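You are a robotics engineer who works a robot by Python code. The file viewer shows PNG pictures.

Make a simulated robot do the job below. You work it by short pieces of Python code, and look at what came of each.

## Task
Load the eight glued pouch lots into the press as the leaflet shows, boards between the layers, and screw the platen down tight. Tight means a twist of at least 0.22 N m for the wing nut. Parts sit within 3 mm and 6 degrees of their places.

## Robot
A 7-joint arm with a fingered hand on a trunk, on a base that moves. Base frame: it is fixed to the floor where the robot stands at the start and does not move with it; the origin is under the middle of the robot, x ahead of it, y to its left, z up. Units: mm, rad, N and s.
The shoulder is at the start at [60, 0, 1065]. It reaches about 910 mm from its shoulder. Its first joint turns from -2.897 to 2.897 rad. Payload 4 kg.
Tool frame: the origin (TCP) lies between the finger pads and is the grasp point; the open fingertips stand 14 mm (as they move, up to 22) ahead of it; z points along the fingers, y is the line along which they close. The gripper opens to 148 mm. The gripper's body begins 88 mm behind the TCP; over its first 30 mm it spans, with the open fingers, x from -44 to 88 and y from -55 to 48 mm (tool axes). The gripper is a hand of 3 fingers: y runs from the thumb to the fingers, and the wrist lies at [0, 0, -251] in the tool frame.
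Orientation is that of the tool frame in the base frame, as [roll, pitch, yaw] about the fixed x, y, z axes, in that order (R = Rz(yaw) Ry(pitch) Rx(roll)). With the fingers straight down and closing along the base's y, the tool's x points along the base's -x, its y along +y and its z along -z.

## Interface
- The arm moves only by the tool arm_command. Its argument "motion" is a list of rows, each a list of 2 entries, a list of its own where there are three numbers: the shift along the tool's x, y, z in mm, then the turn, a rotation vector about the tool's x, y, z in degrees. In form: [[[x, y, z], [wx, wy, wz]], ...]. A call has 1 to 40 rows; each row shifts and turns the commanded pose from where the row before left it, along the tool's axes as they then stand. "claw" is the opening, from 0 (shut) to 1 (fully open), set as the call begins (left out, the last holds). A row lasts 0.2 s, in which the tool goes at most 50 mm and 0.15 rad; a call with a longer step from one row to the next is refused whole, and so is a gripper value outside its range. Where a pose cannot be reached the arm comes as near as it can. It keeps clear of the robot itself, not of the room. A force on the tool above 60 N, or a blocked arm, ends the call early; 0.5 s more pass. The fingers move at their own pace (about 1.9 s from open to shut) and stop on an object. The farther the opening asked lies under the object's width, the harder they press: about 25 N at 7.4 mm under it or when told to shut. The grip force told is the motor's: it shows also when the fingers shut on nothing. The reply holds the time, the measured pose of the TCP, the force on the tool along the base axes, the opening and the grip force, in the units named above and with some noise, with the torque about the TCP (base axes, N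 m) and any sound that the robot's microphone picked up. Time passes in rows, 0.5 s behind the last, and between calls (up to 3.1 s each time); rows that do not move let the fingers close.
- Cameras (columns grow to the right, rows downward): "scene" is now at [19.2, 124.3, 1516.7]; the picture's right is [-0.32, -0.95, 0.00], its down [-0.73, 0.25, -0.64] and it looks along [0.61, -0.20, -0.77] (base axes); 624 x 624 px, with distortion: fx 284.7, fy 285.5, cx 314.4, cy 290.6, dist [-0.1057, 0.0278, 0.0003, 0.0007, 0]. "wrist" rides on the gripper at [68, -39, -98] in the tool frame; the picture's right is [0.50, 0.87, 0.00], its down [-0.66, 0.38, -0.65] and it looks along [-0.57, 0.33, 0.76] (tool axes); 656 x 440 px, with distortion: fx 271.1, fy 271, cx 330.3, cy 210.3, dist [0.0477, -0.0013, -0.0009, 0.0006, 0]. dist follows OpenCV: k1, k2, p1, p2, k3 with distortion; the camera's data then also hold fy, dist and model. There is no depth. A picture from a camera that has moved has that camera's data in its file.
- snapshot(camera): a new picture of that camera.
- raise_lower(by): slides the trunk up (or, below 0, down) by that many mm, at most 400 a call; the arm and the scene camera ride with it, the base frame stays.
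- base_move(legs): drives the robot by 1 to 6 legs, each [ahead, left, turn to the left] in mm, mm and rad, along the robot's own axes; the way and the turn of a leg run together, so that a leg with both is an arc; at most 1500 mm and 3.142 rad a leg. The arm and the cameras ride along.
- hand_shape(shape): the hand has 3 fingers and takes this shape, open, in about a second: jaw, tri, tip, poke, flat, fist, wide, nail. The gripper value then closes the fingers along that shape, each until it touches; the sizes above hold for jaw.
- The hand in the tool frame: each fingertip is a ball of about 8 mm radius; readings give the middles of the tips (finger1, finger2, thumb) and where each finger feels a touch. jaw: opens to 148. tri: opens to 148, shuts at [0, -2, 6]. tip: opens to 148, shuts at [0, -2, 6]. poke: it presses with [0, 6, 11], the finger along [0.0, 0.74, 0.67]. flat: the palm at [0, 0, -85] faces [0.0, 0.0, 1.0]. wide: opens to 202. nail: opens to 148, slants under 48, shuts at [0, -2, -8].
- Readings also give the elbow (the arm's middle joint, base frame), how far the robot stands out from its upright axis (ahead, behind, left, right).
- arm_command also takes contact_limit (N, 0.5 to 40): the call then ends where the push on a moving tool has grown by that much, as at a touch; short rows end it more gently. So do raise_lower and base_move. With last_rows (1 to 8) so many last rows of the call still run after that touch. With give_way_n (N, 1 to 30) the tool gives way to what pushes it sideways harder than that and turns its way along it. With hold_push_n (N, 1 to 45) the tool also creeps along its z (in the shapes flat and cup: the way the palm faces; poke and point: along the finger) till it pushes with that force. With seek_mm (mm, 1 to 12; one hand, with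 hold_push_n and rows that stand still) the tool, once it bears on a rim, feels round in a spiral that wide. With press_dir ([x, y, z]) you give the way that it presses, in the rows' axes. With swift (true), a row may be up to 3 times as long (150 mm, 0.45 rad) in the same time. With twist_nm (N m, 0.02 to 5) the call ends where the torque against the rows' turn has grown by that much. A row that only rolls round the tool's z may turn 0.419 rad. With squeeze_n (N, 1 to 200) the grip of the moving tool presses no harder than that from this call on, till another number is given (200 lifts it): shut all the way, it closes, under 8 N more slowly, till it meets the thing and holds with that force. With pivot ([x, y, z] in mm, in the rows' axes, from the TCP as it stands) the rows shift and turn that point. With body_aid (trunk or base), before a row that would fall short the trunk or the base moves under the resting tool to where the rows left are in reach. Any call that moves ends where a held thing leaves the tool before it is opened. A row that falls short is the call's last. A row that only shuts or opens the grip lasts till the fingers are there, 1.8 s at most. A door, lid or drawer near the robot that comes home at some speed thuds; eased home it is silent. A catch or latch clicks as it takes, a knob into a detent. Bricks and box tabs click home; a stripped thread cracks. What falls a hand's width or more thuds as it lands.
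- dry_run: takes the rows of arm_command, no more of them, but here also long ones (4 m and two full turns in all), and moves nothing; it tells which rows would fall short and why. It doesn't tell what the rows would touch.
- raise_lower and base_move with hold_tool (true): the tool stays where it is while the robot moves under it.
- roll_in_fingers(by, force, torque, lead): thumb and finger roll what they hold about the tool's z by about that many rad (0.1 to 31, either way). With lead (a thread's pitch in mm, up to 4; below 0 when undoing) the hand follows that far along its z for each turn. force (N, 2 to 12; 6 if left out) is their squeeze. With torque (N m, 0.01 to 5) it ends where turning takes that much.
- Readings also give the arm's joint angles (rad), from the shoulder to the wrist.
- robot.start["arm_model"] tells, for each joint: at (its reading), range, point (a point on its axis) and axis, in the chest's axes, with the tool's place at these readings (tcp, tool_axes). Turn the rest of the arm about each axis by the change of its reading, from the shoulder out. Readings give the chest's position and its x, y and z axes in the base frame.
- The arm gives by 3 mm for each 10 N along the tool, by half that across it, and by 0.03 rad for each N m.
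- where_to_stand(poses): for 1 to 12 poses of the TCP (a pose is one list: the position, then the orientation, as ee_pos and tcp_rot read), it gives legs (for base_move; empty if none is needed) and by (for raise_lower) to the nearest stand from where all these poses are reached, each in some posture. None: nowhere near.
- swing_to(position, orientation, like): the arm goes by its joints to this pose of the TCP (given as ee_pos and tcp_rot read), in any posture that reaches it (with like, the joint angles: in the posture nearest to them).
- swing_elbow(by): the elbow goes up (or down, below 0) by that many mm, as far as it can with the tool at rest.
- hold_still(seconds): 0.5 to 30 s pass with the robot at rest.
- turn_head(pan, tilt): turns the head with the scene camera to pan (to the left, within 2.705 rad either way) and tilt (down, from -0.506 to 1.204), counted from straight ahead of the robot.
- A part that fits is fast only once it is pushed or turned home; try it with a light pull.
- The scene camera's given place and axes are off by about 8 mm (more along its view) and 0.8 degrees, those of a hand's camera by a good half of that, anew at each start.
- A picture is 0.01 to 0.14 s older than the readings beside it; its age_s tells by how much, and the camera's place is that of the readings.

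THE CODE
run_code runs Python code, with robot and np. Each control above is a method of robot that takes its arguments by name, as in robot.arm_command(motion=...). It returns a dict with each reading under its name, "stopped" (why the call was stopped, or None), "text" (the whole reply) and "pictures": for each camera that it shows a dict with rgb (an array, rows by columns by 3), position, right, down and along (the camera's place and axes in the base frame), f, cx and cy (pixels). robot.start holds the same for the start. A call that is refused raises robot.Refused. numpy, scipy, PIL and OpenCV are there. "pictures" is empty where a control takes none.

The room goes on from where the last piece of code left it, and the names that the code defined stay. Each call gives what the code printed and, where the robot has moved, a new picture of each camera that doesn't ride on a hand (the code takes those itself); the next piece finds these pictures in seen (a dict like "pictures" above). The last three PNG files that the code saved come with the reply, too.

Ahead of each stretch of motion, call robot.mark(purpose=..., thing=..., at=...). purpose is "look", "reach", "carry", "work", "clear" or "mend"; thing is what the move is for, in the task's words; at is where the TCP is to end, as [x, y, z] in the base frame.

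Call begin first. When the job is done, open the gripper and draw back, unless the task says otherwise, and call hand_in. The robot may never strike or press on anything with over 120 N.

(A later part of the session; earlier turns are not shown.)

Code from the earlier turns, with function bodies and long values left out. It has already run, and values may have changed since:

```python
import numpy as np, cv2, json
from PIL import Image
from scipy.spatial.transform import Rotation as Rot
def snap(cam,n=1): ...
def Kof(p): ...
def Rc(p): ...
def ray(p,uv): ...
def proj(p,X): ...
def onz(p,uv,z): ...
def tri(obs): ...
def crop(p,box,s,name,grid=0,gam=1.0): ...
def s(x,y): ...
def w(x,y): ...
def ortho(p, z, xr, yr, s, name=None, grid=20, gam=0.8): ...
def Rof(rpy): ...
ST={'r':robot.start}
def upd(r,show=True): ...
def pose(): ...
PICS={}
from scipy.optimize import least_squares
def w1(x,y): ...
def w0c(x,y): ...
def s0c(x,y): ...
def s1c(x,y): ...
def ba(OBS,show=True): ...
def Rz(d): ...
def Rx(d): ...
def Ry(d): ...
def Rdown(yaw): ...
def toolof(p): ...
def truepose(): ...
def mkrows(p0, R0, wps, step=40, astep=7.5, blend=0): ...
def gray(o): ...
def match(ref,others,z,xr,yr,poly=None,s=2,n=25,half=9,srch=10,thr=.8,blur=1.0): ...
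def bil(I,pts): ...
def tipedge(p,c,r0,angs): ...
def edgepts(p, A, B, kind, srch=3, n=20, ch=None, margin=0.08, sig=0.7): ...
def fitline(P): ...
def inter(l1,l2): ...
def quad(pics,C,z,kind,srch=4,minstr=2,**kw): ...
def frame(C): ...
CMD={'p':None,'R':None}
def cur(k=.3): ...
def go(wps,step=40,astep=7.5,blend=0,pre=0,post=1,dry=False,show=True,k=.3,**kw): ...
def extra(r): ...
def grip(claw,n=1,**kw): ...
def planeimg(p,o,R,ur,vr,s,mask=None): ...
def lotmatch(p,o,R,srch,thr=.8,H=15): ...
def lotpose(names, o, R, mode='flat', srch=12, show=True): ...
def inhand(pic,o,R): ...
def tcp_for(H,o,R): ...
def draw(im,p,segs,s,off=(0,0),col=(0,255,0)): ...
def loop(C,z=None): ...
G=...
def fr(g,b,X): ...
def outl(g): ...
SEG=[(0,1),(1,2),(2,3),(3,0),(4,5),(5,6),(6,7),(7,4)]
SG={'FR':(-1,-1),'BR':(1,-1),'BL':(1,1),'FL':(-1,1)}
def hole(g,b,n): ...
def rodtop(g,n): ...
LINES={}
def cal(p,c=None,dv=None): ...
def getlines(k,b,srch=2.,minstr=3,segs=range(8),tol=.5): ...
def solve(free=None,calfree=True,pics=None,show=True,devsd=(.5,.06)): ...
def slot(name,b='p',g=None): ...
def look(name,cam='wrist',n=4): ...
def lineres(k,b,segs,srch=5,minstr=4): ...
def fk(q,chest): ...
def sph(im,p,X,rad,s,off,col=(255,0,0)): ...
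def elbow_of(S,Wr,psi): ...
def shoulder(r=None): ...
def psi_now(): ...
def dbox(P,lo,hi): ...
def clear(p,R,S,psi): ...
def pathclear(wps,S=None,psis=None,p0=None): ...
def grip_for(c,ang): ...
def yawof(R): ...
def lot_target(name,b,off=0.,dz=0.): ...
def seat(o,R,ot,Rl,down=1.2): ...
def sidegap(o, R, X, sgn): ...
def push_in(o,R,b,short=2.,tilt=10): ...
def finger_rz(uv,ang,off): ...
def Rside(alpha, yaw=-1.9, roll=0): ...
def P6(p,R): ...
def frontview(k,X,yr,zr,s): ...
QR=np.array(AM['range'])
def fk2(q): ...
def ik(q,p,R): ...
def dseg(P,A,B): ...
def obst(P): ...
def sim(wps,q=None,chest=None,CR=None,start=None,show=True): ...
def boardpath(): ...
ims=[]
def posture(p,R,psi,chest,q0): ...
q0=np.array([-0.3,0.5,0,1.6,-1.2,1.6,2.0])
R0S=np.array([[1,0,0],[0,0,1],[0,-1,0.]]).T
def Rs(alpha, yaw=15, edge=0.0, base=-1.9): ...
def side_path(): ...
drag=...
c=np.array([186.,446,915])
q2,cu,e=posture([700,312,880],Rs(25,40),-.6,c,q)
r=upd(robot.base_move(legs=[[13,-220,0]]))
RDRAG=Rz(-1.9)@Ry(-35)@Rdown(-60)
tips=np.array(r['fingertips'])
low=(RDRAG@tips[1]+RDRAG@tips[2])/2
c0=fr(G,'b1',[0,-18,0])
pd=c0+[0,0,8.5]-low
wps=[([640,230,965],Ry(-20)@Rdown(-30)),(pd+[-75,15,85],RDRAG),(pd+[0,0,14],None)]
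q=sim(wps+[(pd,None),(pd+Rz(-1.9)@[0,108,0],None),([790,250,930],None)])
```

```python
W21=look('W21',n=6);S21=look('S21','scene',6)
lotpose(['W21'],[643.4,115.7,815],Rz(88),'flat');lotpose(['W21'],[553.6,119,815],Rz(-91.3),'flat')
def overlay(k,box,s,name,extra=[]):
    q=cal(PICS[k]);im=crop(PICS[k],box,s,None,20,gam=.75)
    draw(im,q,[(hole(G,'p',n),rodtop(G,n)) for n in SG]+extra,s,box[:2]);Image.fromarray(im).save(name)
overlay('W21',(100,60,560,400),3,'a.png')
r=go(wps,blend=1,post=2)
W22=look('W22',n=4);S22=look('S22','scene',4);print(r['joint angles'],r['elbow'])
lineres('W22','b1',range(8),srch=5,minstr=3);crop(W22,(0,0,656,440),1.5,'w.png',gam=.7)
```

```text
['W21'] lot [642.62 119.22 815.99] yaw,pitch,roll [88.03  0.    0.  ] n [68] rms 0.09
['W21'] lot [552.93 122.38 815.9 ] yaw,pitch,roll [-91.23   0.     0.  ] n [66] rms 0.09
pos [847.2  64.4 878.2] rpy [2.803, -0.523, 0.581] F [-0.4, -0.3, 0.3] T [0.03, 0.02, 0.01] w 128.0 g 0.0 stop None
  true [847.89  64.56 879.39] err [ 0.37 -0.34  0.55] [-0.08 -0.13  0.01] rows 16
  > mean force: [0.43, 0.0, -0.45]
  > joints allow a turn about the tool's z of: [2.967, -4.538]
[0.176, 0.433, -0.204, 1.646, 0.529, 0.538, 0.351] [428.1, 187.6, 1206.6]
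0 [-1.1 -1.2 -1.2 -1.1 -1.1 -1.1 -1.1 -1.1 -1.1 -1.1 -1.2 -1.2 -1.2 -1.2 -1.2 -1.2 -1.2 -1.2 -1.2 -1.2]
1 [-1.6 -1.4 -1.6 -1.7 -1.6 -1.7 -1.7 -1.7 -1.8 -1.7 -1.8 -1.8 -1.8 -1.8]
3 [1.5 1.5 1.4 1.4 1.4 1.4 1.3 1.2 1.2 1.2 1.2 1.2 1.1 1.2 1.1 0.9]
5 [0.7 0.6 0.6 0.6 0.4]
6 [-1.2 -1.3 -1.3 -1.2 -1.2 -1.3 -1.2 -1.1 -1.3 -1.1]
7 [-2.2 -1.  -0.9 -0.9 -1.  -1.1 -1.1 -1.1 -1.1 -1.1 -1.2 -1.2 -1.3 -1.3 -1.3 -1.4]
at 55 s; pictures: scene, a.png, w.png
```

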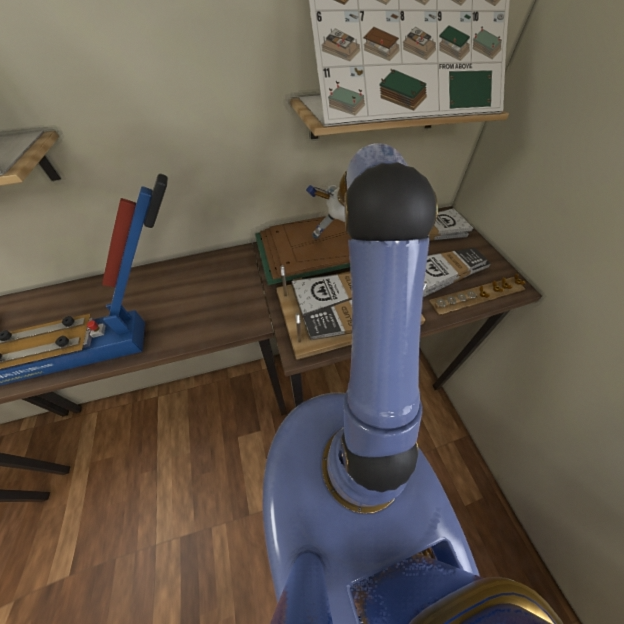

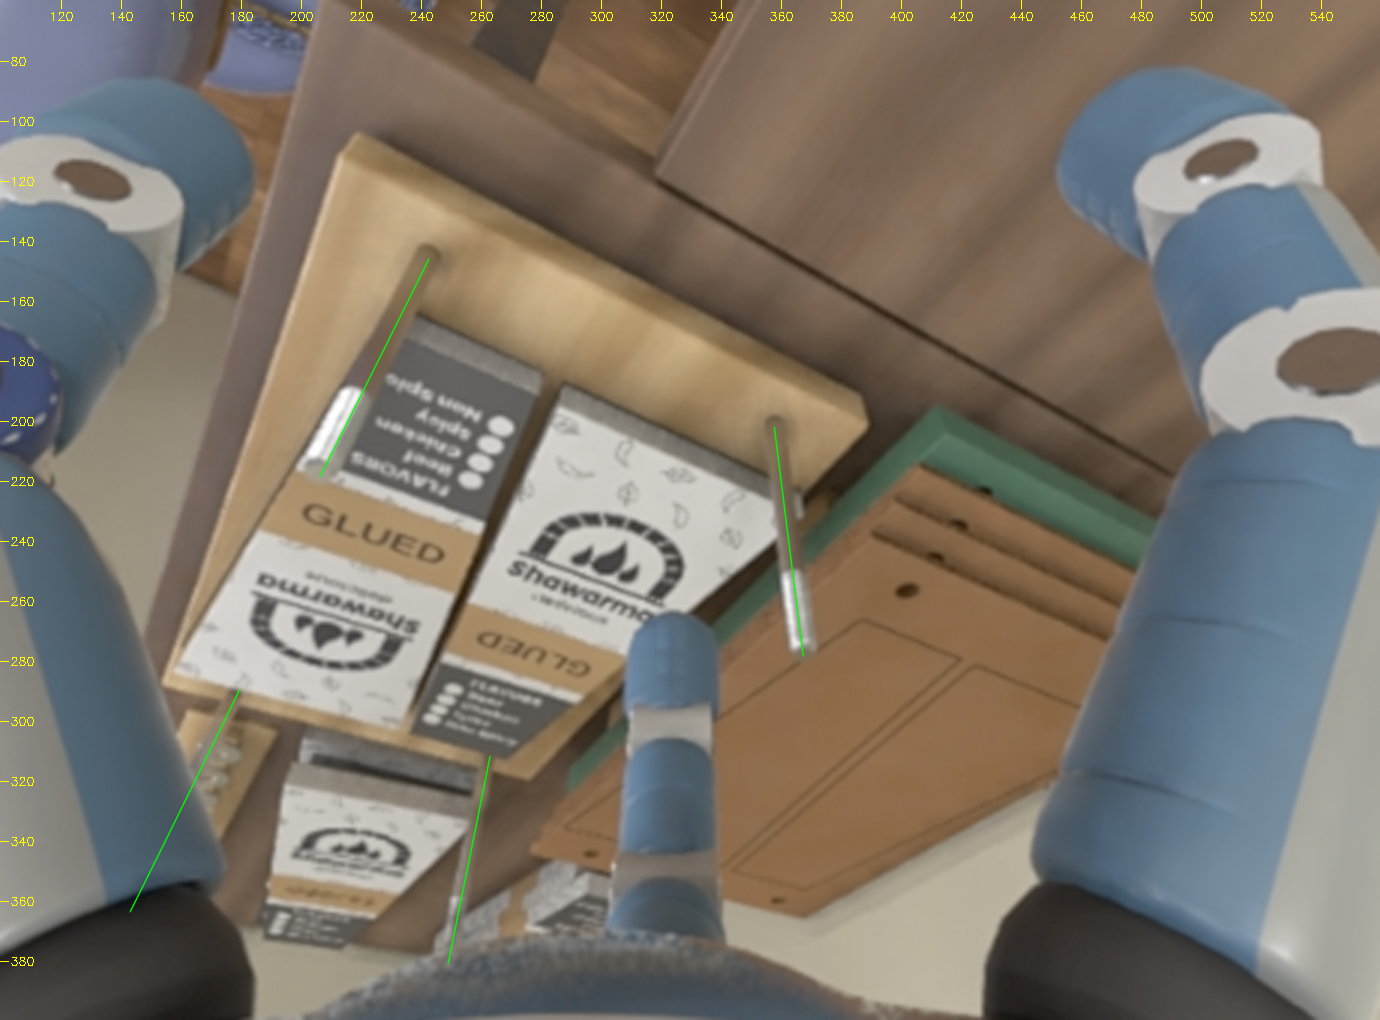

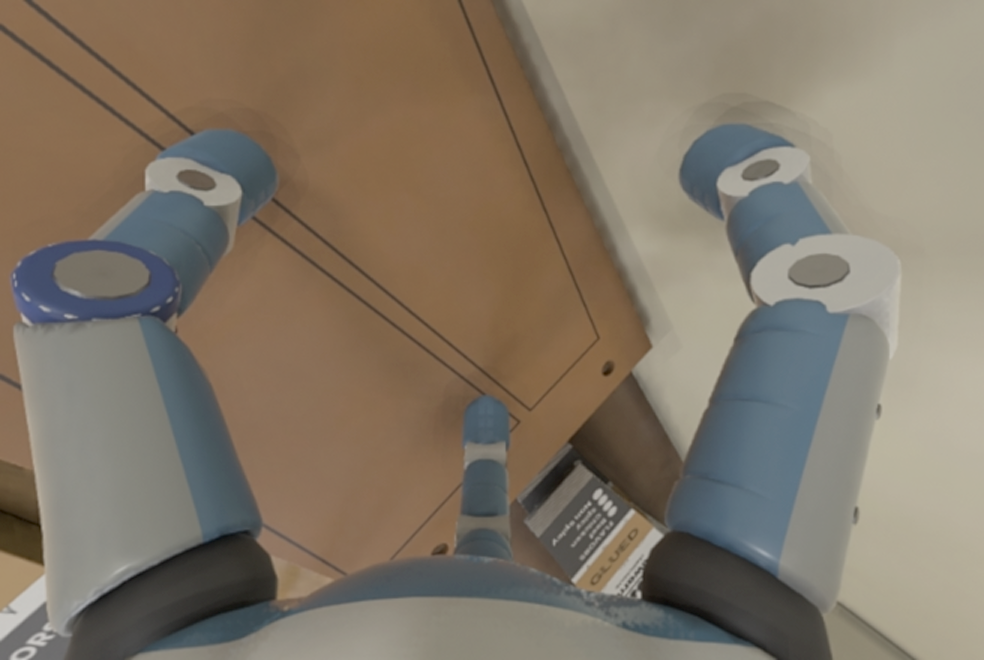

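```python
robot.mark(purpose='work',thing='board 1: slide it out to overhang',at=(pd+[3,108,0]).tolist())
p,R=cur()
r=go([(p-[0,0,9],None),(p-[0,0,22],None,3)],contact_limit=3,post=0)
p,R=truepose();dn=(R.T@[0,0,-1.]).tolist()
r=go([(p+Rz(-1.5)@[0,40,0],None,10)],pre=3,post=2,hold_push_n=6,press_dir=dn);print(r['fingertips'])
W23=look('W23');S23=look('S23','scene',4)
a=crop(S22,(240,200,380,310),5,None);b=crop(S23,(240,200,380,310),5,None);Image.fromarray(np.hstack([a,b])).save('a.png')
crop(W23,(0,0,656,440),1.2,'w.png',gam=.7)
```

```text
pos [849.1  63.5 867.7] rpy [2.804, -0.523, 0.58] F [0.4, 0.6, 1.9] T [0.04, 0.04, -0.02] w 127.6 g 0.0 stop stopped in row 4: the force on the tool changed by as much as was asked; the commanded pose now lies on the row's line, as far along as the tool got
  true [847.16  64.55 867.77] err [-0.46 -0.25 10.76] [-0.07  0.01  0.06] rows 6
  > touch: [-, [-69.1, 34.4, 14.3], [-4.8, -77.6, 13.5]]
  > joints allow a turn about the tool's z of: [2.967, -4.538]
  > stopped in row 4: the force on the tool changed by as much as was asked; the commanded pose now lies on the row's line, as far along as the tool got
pos [850.5 102.6 868.2] rpy [2.801, -0.521, 0.582] F [0.2, -1.5, 4.9] T [-0.12, 0.15, 0.02] w 128.0 g 0.0 stop None
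  true [848.93 102.32 868.83] err [ 0.72 -2.22  1.06] [-0.06  0.02 -0.08] rows 9
  > mean force: [-0.23, -1.92, 5.03]
  > touch: [-, [-68.8, 33.9, 13.8], [-5.2, -79.6, 13.1]]
  > joints allow a turn about the tool's z of: [2.967, -4.712]
[[63.0, 36.5, 5.0], [-61.9, 35.8, 6.7], [0.3, -72.4, 5.0]]
at 58 s; pictures: scene, a.png, w.png
```

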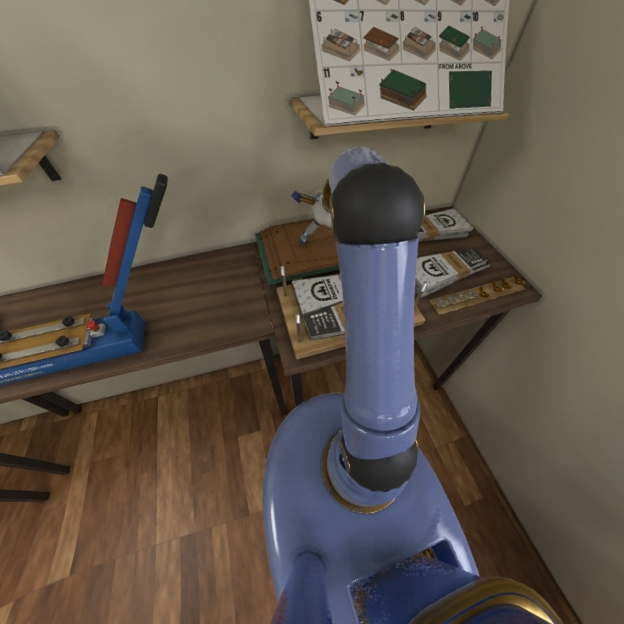

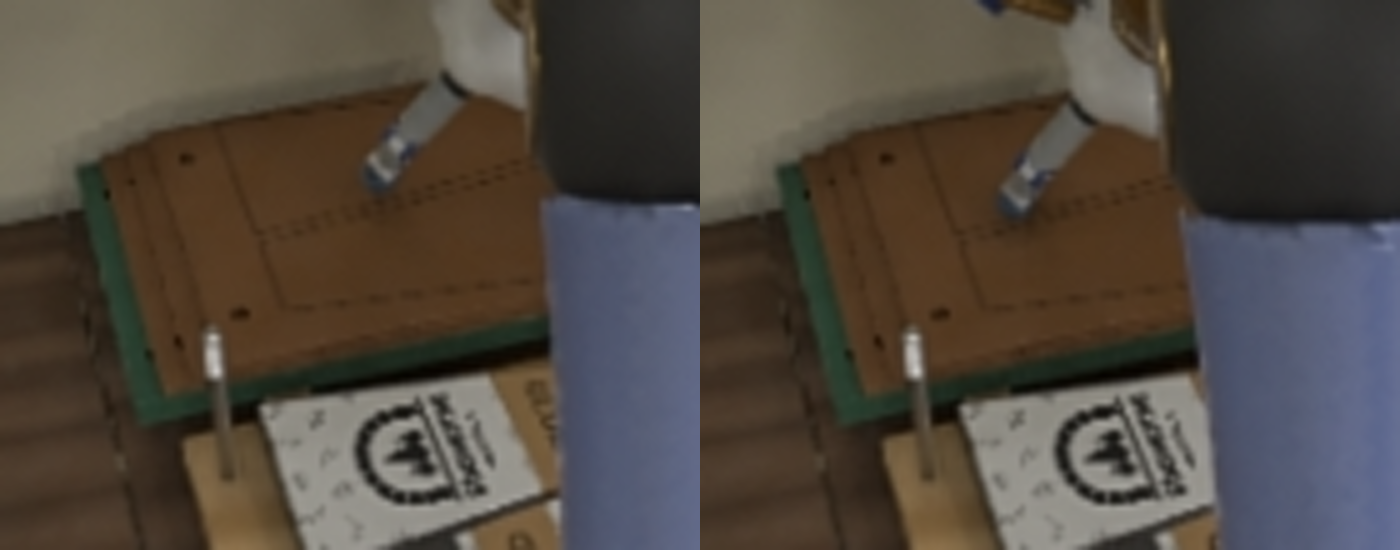

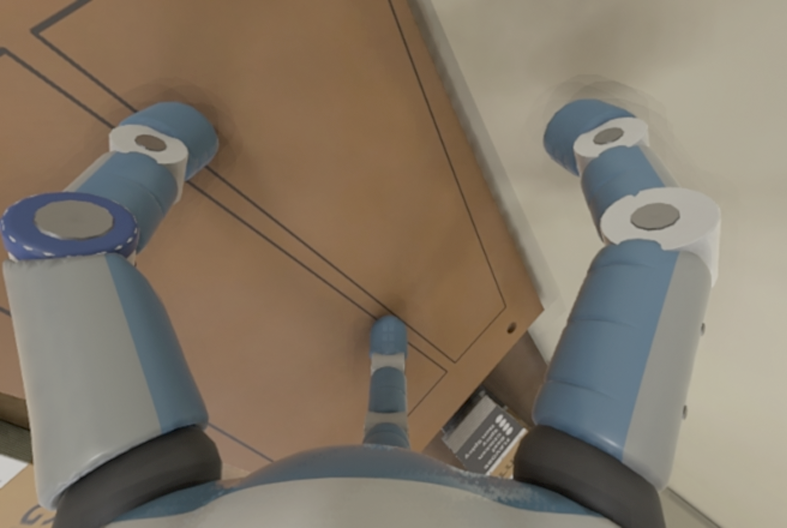

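```python
robot.mark(purpose='mend',thing='board 1: push it by its edge',at=[848,-35,870])
tips=np.array([[63.0,36.5,5.5],[-62.6,36.0,6.3],[0,-72.6,6.]])
p,R=truepose();zc=(p+R@tips[1])[2]-.4;print(zc)
RP=Rz(-1.9)@Rx(6)@Ry(-35)@Rdown(-60);print(RP@tips.T)
def f2(y,z,x=0.):
    X=fr(G,'b1',[x,y,0]);X[2]=z;return X-RP@tips[1]
wps=[(p+[0,-5,12],None),(f2(-164.4-16,zc+9),RP),(f2(-164.4-14,zc-4.2),None,7)]
sim(wps+[(f2(-60,zc-4),None)])
r=go(wps,post=2,k=1)
p,R=truepose();print('tip z',(p+R@tips[1])[2]-zc,(np.array(r['ee_pos'])+Rof(r['tcp_rot'])@tips[1])[2]-zc)
W24=look('W24');crop(W24,(0,0,656,440),1.5,'w.png',gam=.7)
```

```text
842.6581167627522
[[ 62.63 -28.01 -24.12]
 [ -6.08 -58.53  66.06]
 [ 37.04 -32.32 -19.02]]
[849.  97. 881.] clear 37 ledge err 0.3 q [ 0.08  0.41 -0.23  1.68  0.48  0.51  0.45] elbow [ 421.  204. 1210.]
[844. -38. 884.] clear 36 ledge err 0.0 q [ 0.46  0.57 -0.15  1.39  0.67  0.79  0.15] elbow [ 445.  126. 1178.]
[844. -36. 871.] clear 47 ledge err 0.0 q [ 0.46  0.58 -0.14  1.42  0.69  0.75  0.13] elbow [ 447.  124. 1176.]
[848.  82. 871.] clear 46 ledge err 0.3 q [ 0.23  0.44 -0.15  1.65  0.63  0.57  0.31] elbow [ 427.  180. 1203.]
pos [843.9 -36.1 866.2] rpy [2.908, -0.576, 0.53] F [-1.1, -0.2, 0.1] T [0.01, 0.0, -0.02] w 127.4 g 0.0 stop None
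  true [845.3  -35.71 866.68] err [ 1.    0.77 -4.09] [ 0.07 -0.11  0.17] rows 9
  > mean force: [-0.07, -0.29, -0.31]
  > joints allow a turn about the tool's z of: [3.142, -4.189]
tip z -8.422672099284 -8.706169427059876
at 60 s; pictures: scene, w.png
```

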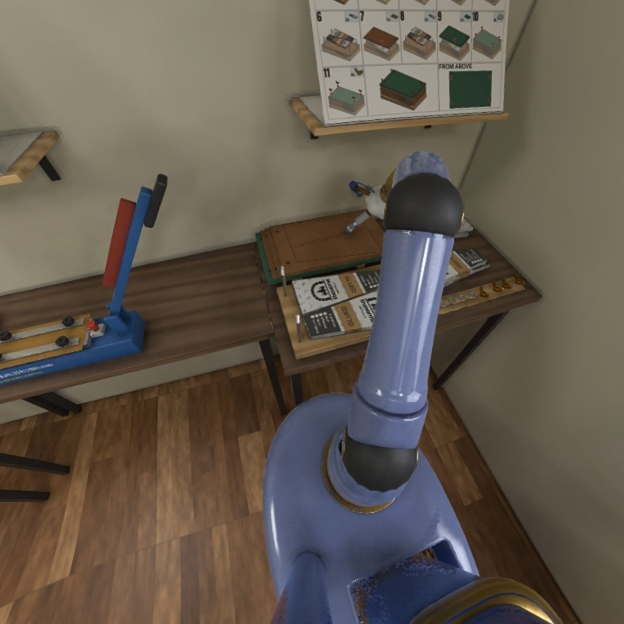

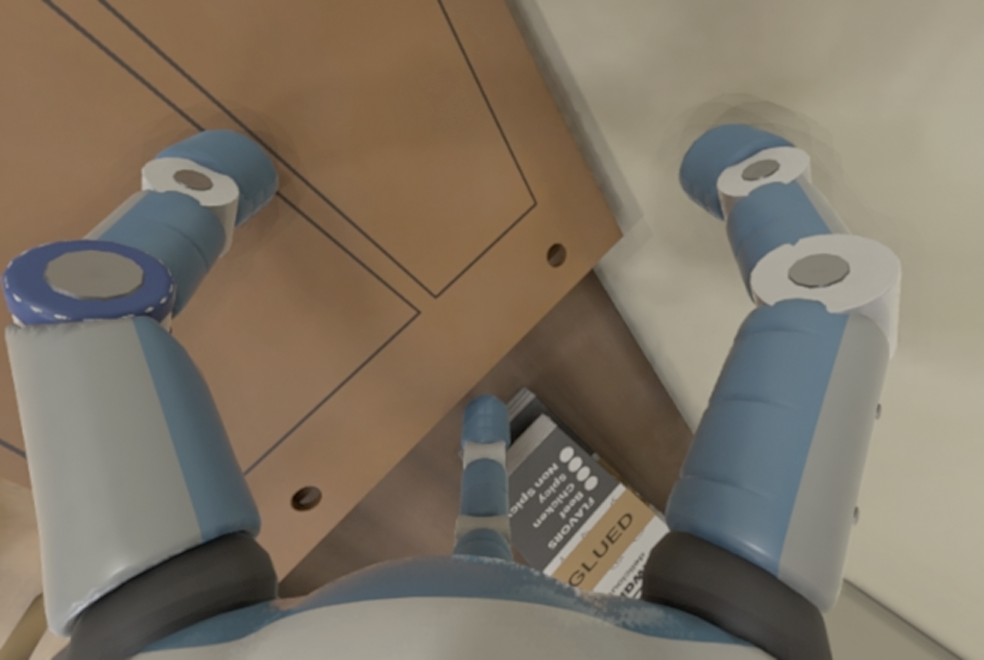

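```python
p,R=cur(0);uy=Rz(-1.9)@[0,1,0]
r=go([(p+uy*6+[0,0,3.8],None),(p+uy*50+[0,0,3.8],None,9)],post=2,k=0);print(r['fingertips'])
p,R=truepose();print('tip z',(p+R@tips[1])[2]-zc)
W25=look('W25');crop(W25,(0,0,656,440),1.2,'w.png',gam=.7)
def boardfit(k,b,guess=None,srchs=(8,3),free='xya',minstr=3,segs=range(8)):
    if guess is not None: G[b+'x'],G[b+'y']=guess
    for s_ in srchs:
        n=getlines(k,b,s_,minstr,segs,tol=.8)
        sv={kk:v for kk,v in LINES.items() if kk[0]==k and kk[1]==b};q=cal(PICS[k]);LR={kk:ray(q,v) for kk,v in sv.items()}
        def res(x):
            g=dict(G);g.update({b+c:v for c,v in zip(free,x)});O=fr(g,b,outl(g));r_=[]
            for kk,d in LR.items():
                n_=np.cross(O[SEG[kk[2]][0]]-q['position'],O[SEG[kk[2]][1]]-q['position']);r_.append(d@n_/np.linalg.norm(n_)*271)
            return np.concatenate(r_+[(x-[G[b+c] for c in free])*.02])
        o=least_squares(res,[G[b+c] for c in free],loss='cauchy',f_scale=1.);G.update({b+c:float(v) for c,v in zip(free,o.x)})
        for kk in sv: LINES.pop(kk)
    print(k,b,{c:round(G[b+c],2) for c in 'xyza'},'segs',[kk[2] for kk in sv],'med %.2f'%np.median(np.abs(o.fun)))
for c in 'xyza': G['m'+c]=G['b1'+c]
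boardfit('W24','m');G['my']+=45;G['mx']+=1.5;boardfit('W25','m',srchs=(10,5,3))
```

```text
pos [847.5  12.4 871.7] rpy [2.904, -0.574, 0.531] F [-0.3, -1.7, 2.1] T [-0.1, 0.09, 0.08] w 127.8 g 0.1 stop None
  true [847.89  14.37 870.77] err [ 1.93  0.87 -3.81] [-0.11  0.14  0.24] rows 8
  > mean force: [0.13, -1.36, 1.26]
  > touch: [-, [-68.3, 34.7, 12.8], -]
  > joints allow a turn about the tool's z of: [2.967, -4.363]
[[63.0, 36.5, 5.0], [-63.1, 35.7, 5.8], [0.4, -72.2, 4.9]]
tip z -4.022531025850299
W24 m {'x': 824.71, 'y': 83.62, 'z': np.float64(830.25), 'a': -1.98} segs [0, 1, 3, 6, 7] med 0.07
W25 m {'x': 824.46, 'y': 125.34, 'z': np.float64(830.25), 'a': -1.87} segs [1, 3, 7] med 0.02
at 62 s; pictures: scene, w.png
```

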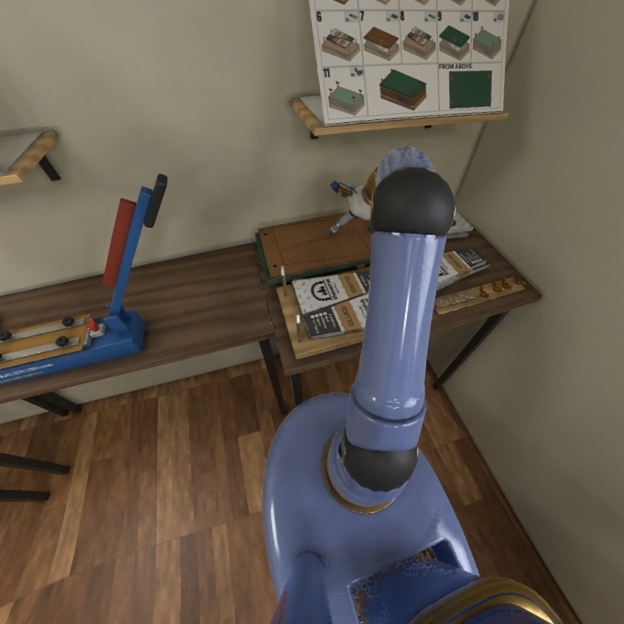

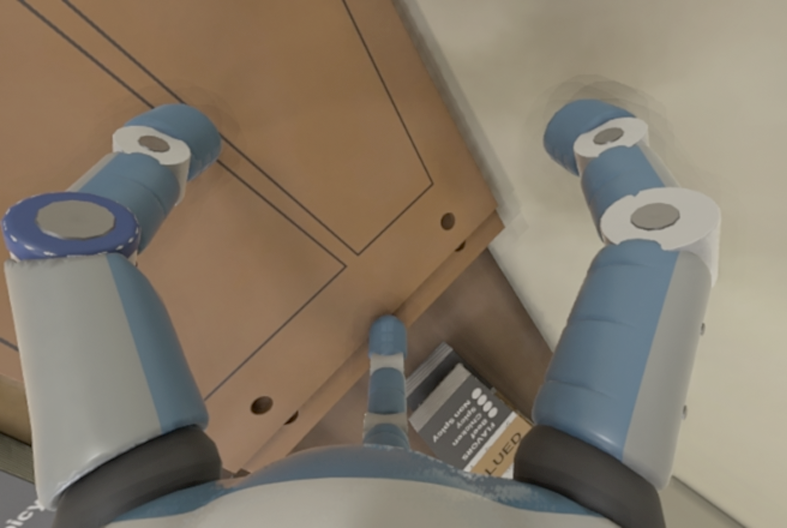

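```python
a=ortho(cal(W25),825.2,(700,940),(-100,20),4);b=ortho(cal(W25),830.2,(700,940),(-100,20),4);S25=look('S25','scene',6)
c=ortho(cal(S25),825,(700,940),(200,320),4)
Image.fromarray(np.hstack([a,b,c])).save('a.png')
p,R=truepose();print(p+R@np.array(r['fingertips'][1]))
```

```text
[819.28 -44.32 838.71]
at 62 s; pictures: a.png
```

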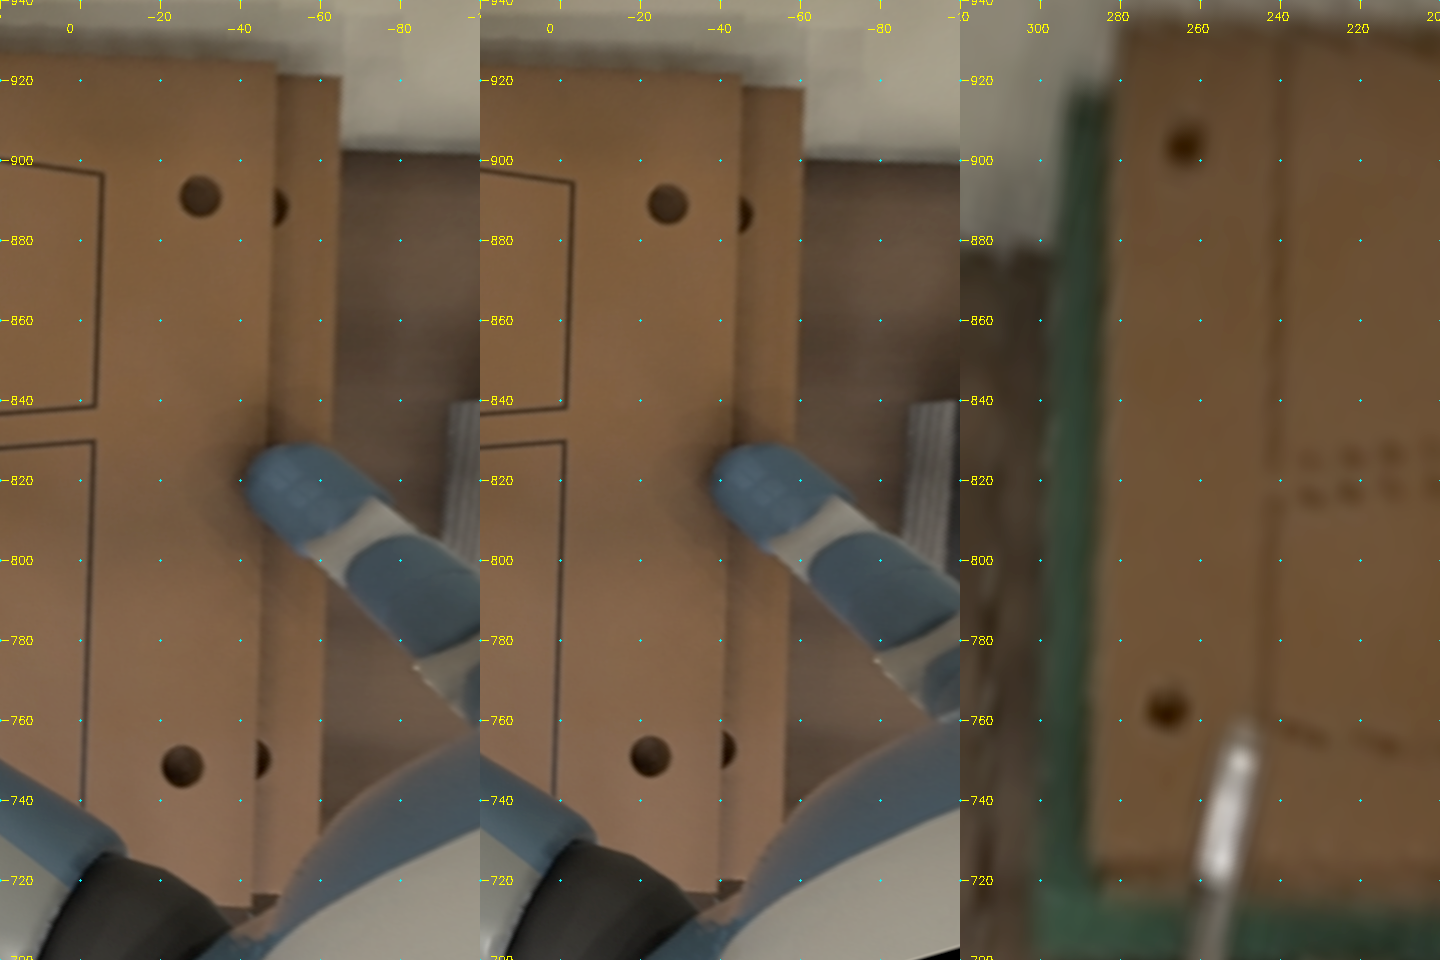

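```python
robot.mark(purpose='work',thing='board 1: slide it out to overhang',at=[850,87,870])
p,R=cur(0)
r=go([(p+uy*8+[0,0,-1.2],None),(p+uy*73+[-1,0,-1.2],None,13)],post=2,k=0)
W26=look('W26');S26=look('S26','scene',6)
G['my']=194;G['mx']=826;boardfit('W26','m',srchs=(10,5,3))
a=ortho(cal(W26),830.2,(700,940),(-100,100),3);c=ortho(cal(S26),830,(700,940),(200,400),3)
Image.fromarray(np.hstack([a,c])).save('a.png')
```

```text
pos [848.3  86.  871.9] rpy [2.897, -0.57, 0.538] F [0.1, -2.5, 4.1] T [-0.33, 0.1, 0.09] w 127.7 g 0.0 stop None
  true [849.13  86.86 873.05] err [ 1.76  0.4  -0.33] [-0.73  0.03  0.17] rows 8
  > mean force: [0.16, -2.38, 4.58]
  > touch: [-, [-67.3, 34.6, 13.3], -]
  > joints allow a turn about the tool's z of: [2.967, -4.538]
W26 m {'x': 827.84, 'y': 190.36, 'z': np.float64(830.25), 'a': -2.26} segs [0, 1, 3, 6, 7] med 0.01
at 64 s; pictures: scene, a.png
```

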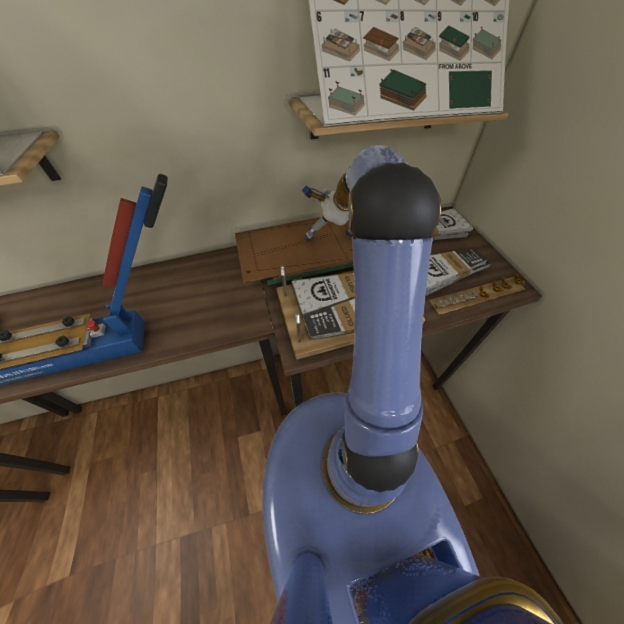

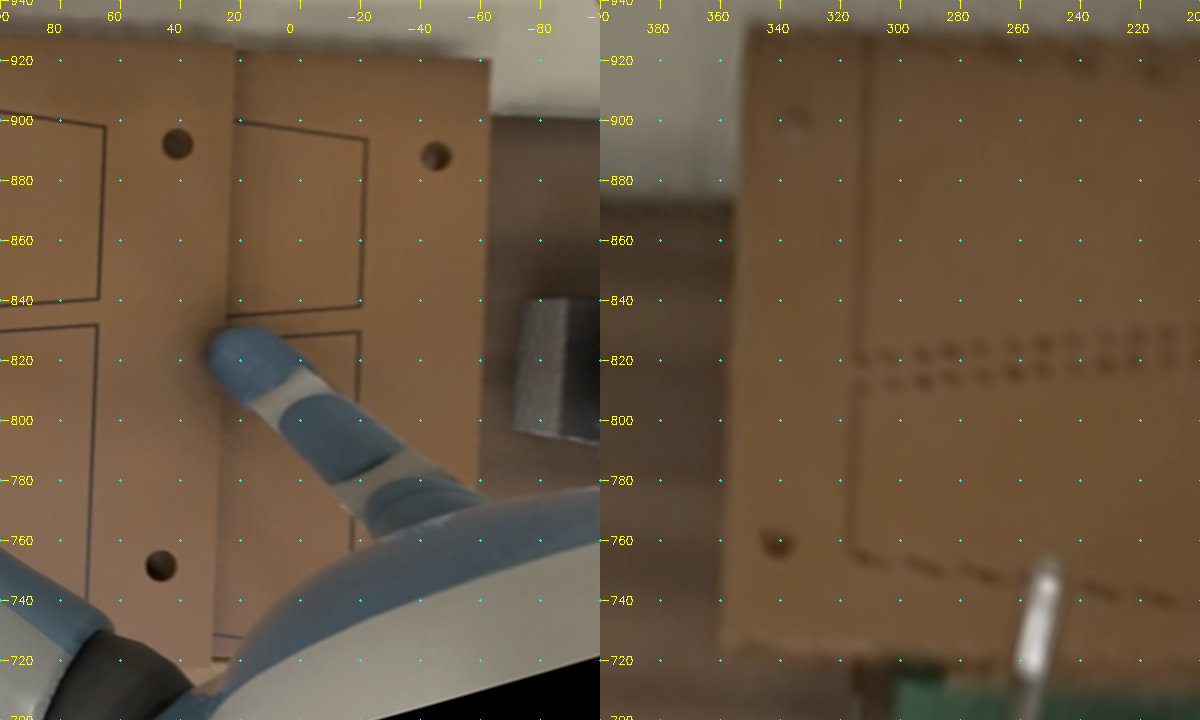

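```python
def fingerpts(r):
    # spheres along the three fingers for tip radius r (tool frame)
    pip=np.interp(r,[8,14,26,55,72,82],[41,43.5,50,64.5,68.5,66]);dip=np.interp(r,[8,14,26,55,72,82],[24,29,39,63,72,77]);pz=np.interp(r,[8,55,82],[-35,-45,-45]);dz=np.interp(r,[8,55,82],[-7.5,-13,-14])
    pr=[(r,6,9),(dip,dz,9.5),((pip+dip)/2,(pz+dz)/2,10),(pip,pz,11.5),((2*pip+33)/3,(2*pz-87)/3,11.5),((pip+66)/3,(pz-174)/3,12),(33,-87,13)]
    return np.array([[a*np.cos(t),a*np.sin(t),z,w_] for t in np.radians([30,150,270]) for a,z,w_ in pr])
def fingerclear(wps,r,p0=None,keys=('rods','table','wall')):
    pa,Ra=cur() if p0 is None else p0;F=fingerpts(r);out=[]
    for wp in wps:
        pb=np.array(wp[0],float);Rb=Ra if wp[1] is None else wp[1];rv=Rot.from_matrix(Ra.T@Rb).as_rotvec();m=(1e9,'')
        for t in np.linspace(0,1,15):
            o=obst(pa+(pb-pa)*t+F[:,:3]@(Ra@Rot.from_rotvec(rv*t).as_matrix()).T);m=min(m,min((round(float((o[k]-F[:,3]).min())),k) for k in keys))
        out.append(m);pa,Ra=pb,Rb
    return out
p,R=cur()
wps=[(p+[-6,-3,22],None),([790,250,930],Ry(-25)@Rx(-8)@Rdown(-65)),([700,318,870],Rs(24,38))]
q=sim(wps);print(fingerclear(wps,26),fingerclear(wps,60));sim(side_path()[1:4],q)
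robot.mark(purpose='reach',thing='board 1',at=[834,309,833])
r=go(wps,claw=.243,post=2);print(r['fingertips'],r['joint angles'],r['elbow'])
W27=look('W27');S27=look('S27','scene',4);crop(W27,(0,0,656,440),2,'w.png',20,gam=.7)
```

```text
[842.  84. 895.] clear 27 ledge err 0.2 q [ 0.21  0.4  -0.16  1.64  0.58  0.62  0.36] elbow [ 415.  185. 1211.]
[790. 250. 930.] clear 12 ledge err 0.0 q [-0.48  0.26 -0.41  1.68 -0.11  0.8   1.33] elbow [ 369.  268. 1231.]
[700. 318. 870.] clear 35 lever err 0.0 q [-1.17  0.52 -0.53  2.   -1.06  1.11  2.34] elbow [ 350.  397. 1192.]
[(46, 'wall'), (52, 'wall'), (9, 'rods')] [(20, 'wall'), (26, 'wall'), (-9, 'rods')]
[705. 312. 833.] clear 28 table err 0.0 q [-1.14  0.7  -0.52  1.92 -1.    1.15  2.42] elbow [ 375.  436. 1153.]
[834. 309. 833.] clear 19 lever err 0.0 q [-0.77  1.11 -0.48  1.04 -0.75  1.48  2.04] elbow [ 496.  432. 1037.]
[834. 309. 878.] clear 23 table err 0.3 q [-0.85  1.28 -0.63  0.98 -0.95  1.63  2.04] elbow [494. 458. 984.]
pos [699.1 316.4 869.3] rpy [1.986, -0.008, 0.628] F [-6.4, -3.7, 3.7] T [-0.06, -0.07, -0.22] w 47.4 g 11.8 stop None
  true [699.13 316.02 869.09] err [-0.87 -1.98 -0.91] [-0.09 -0.52 -0.27] rows 15
  > mean force: [-5.43, -3.64, 2.33]
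  > touch: [-, [-53.4, 33.7, 14.9], -]
  > joints allow a turn about the tool's z of: [0.698, -5.411]
[[5.8, 3.9, -1.1], [-54.0, 27.6, 6.5], [0.3, -11.8, 1.3]] [-1.169, 0.518, -0.524, 2.009, -1.068, 1.114, 2.36] [351.4, 395.6, 1191.3]
at 73 s; pictures: scene, w.png
```

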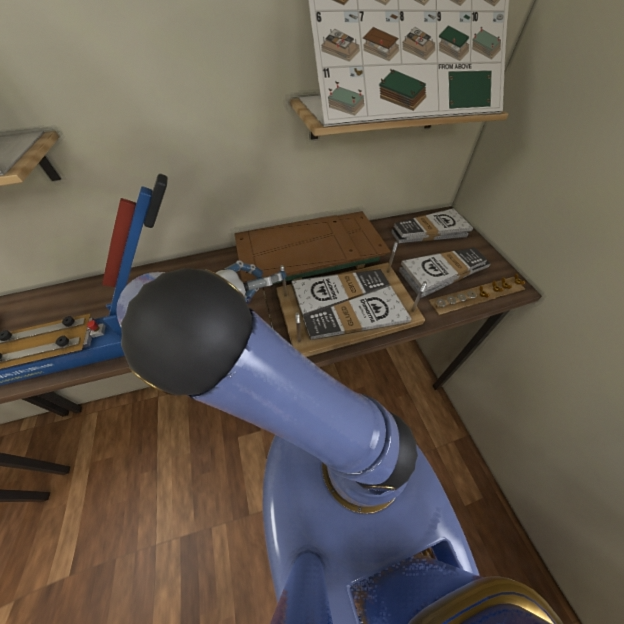

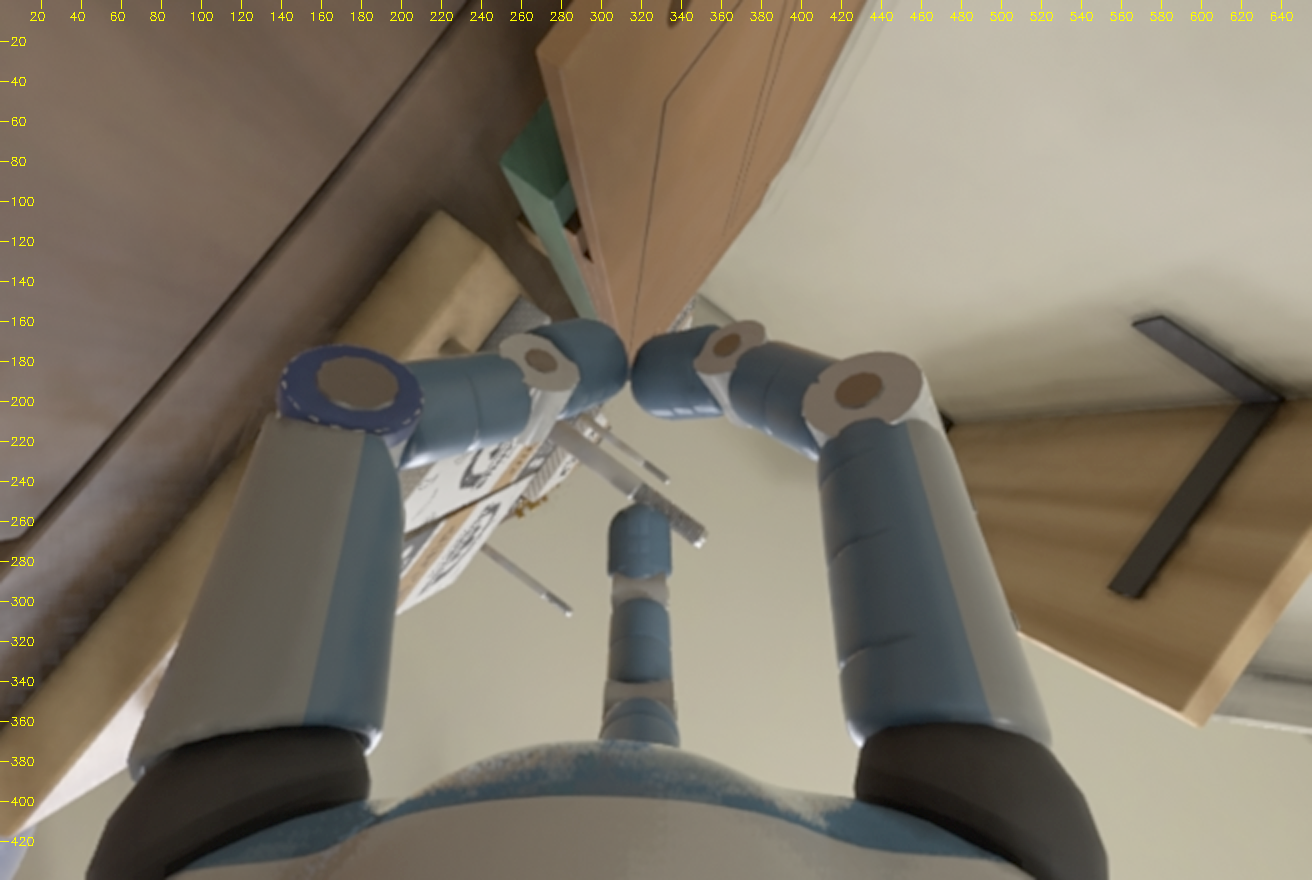

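```python
robot.mark(purpose='mend',thing='free the finger from the rod',at=[688,335,875])
p,R=cur(0)
r=go([(p-22*R[:,2],None,11)],pre=2,claw=.78,squeeze_n=200,post=1);print(r['fingertips'])
r=grip(.243,n=1)
W28=look('W28');S28=look('S28','scene',6)
overlay('W28',(100,20,500,340),3,'a.png');overlay('S28',(260,220,450,370),6,'b.png')
```

```text
pos [690.1 336.1 877.3] rpy [1.995, -0.005, 0.624] F [0.4, -0.3, 0.0] T [0.01, 0.02, 0.0] w 113.9 g 0.1 stop None
  true [690.71 336.34 878.51] err [ 2.55  2.1  -0.43] [ 0.46 -0.03 -0.37] rows 6
  > joints allow a turn about the tool's z of: [0.698, -5.411]
[[56.5, 31.6, 6.5], [-56.6, 32.8, 5.1], [-0.1, -65.7, 6.6]]
pos [690.2 336.1 877.3] rpy [1.995, -0.005, 0.624] F [-1.0, -0.3, -0.9] T [-0.05, 0.02, 0.0] w 35.9 g 0.0 stop None
  tips [[22.1, 11.0, 6.2], [-21.4, 11.9, 4.9], [-0.4, -26.1, 6.9]]
  > mean force: [-0.08, -0.11, -0.07]
  > joints allow a turn about the tool's z of: [0.698, -5.411]
at 80 s; pictures: scene, a.png, b.png
```

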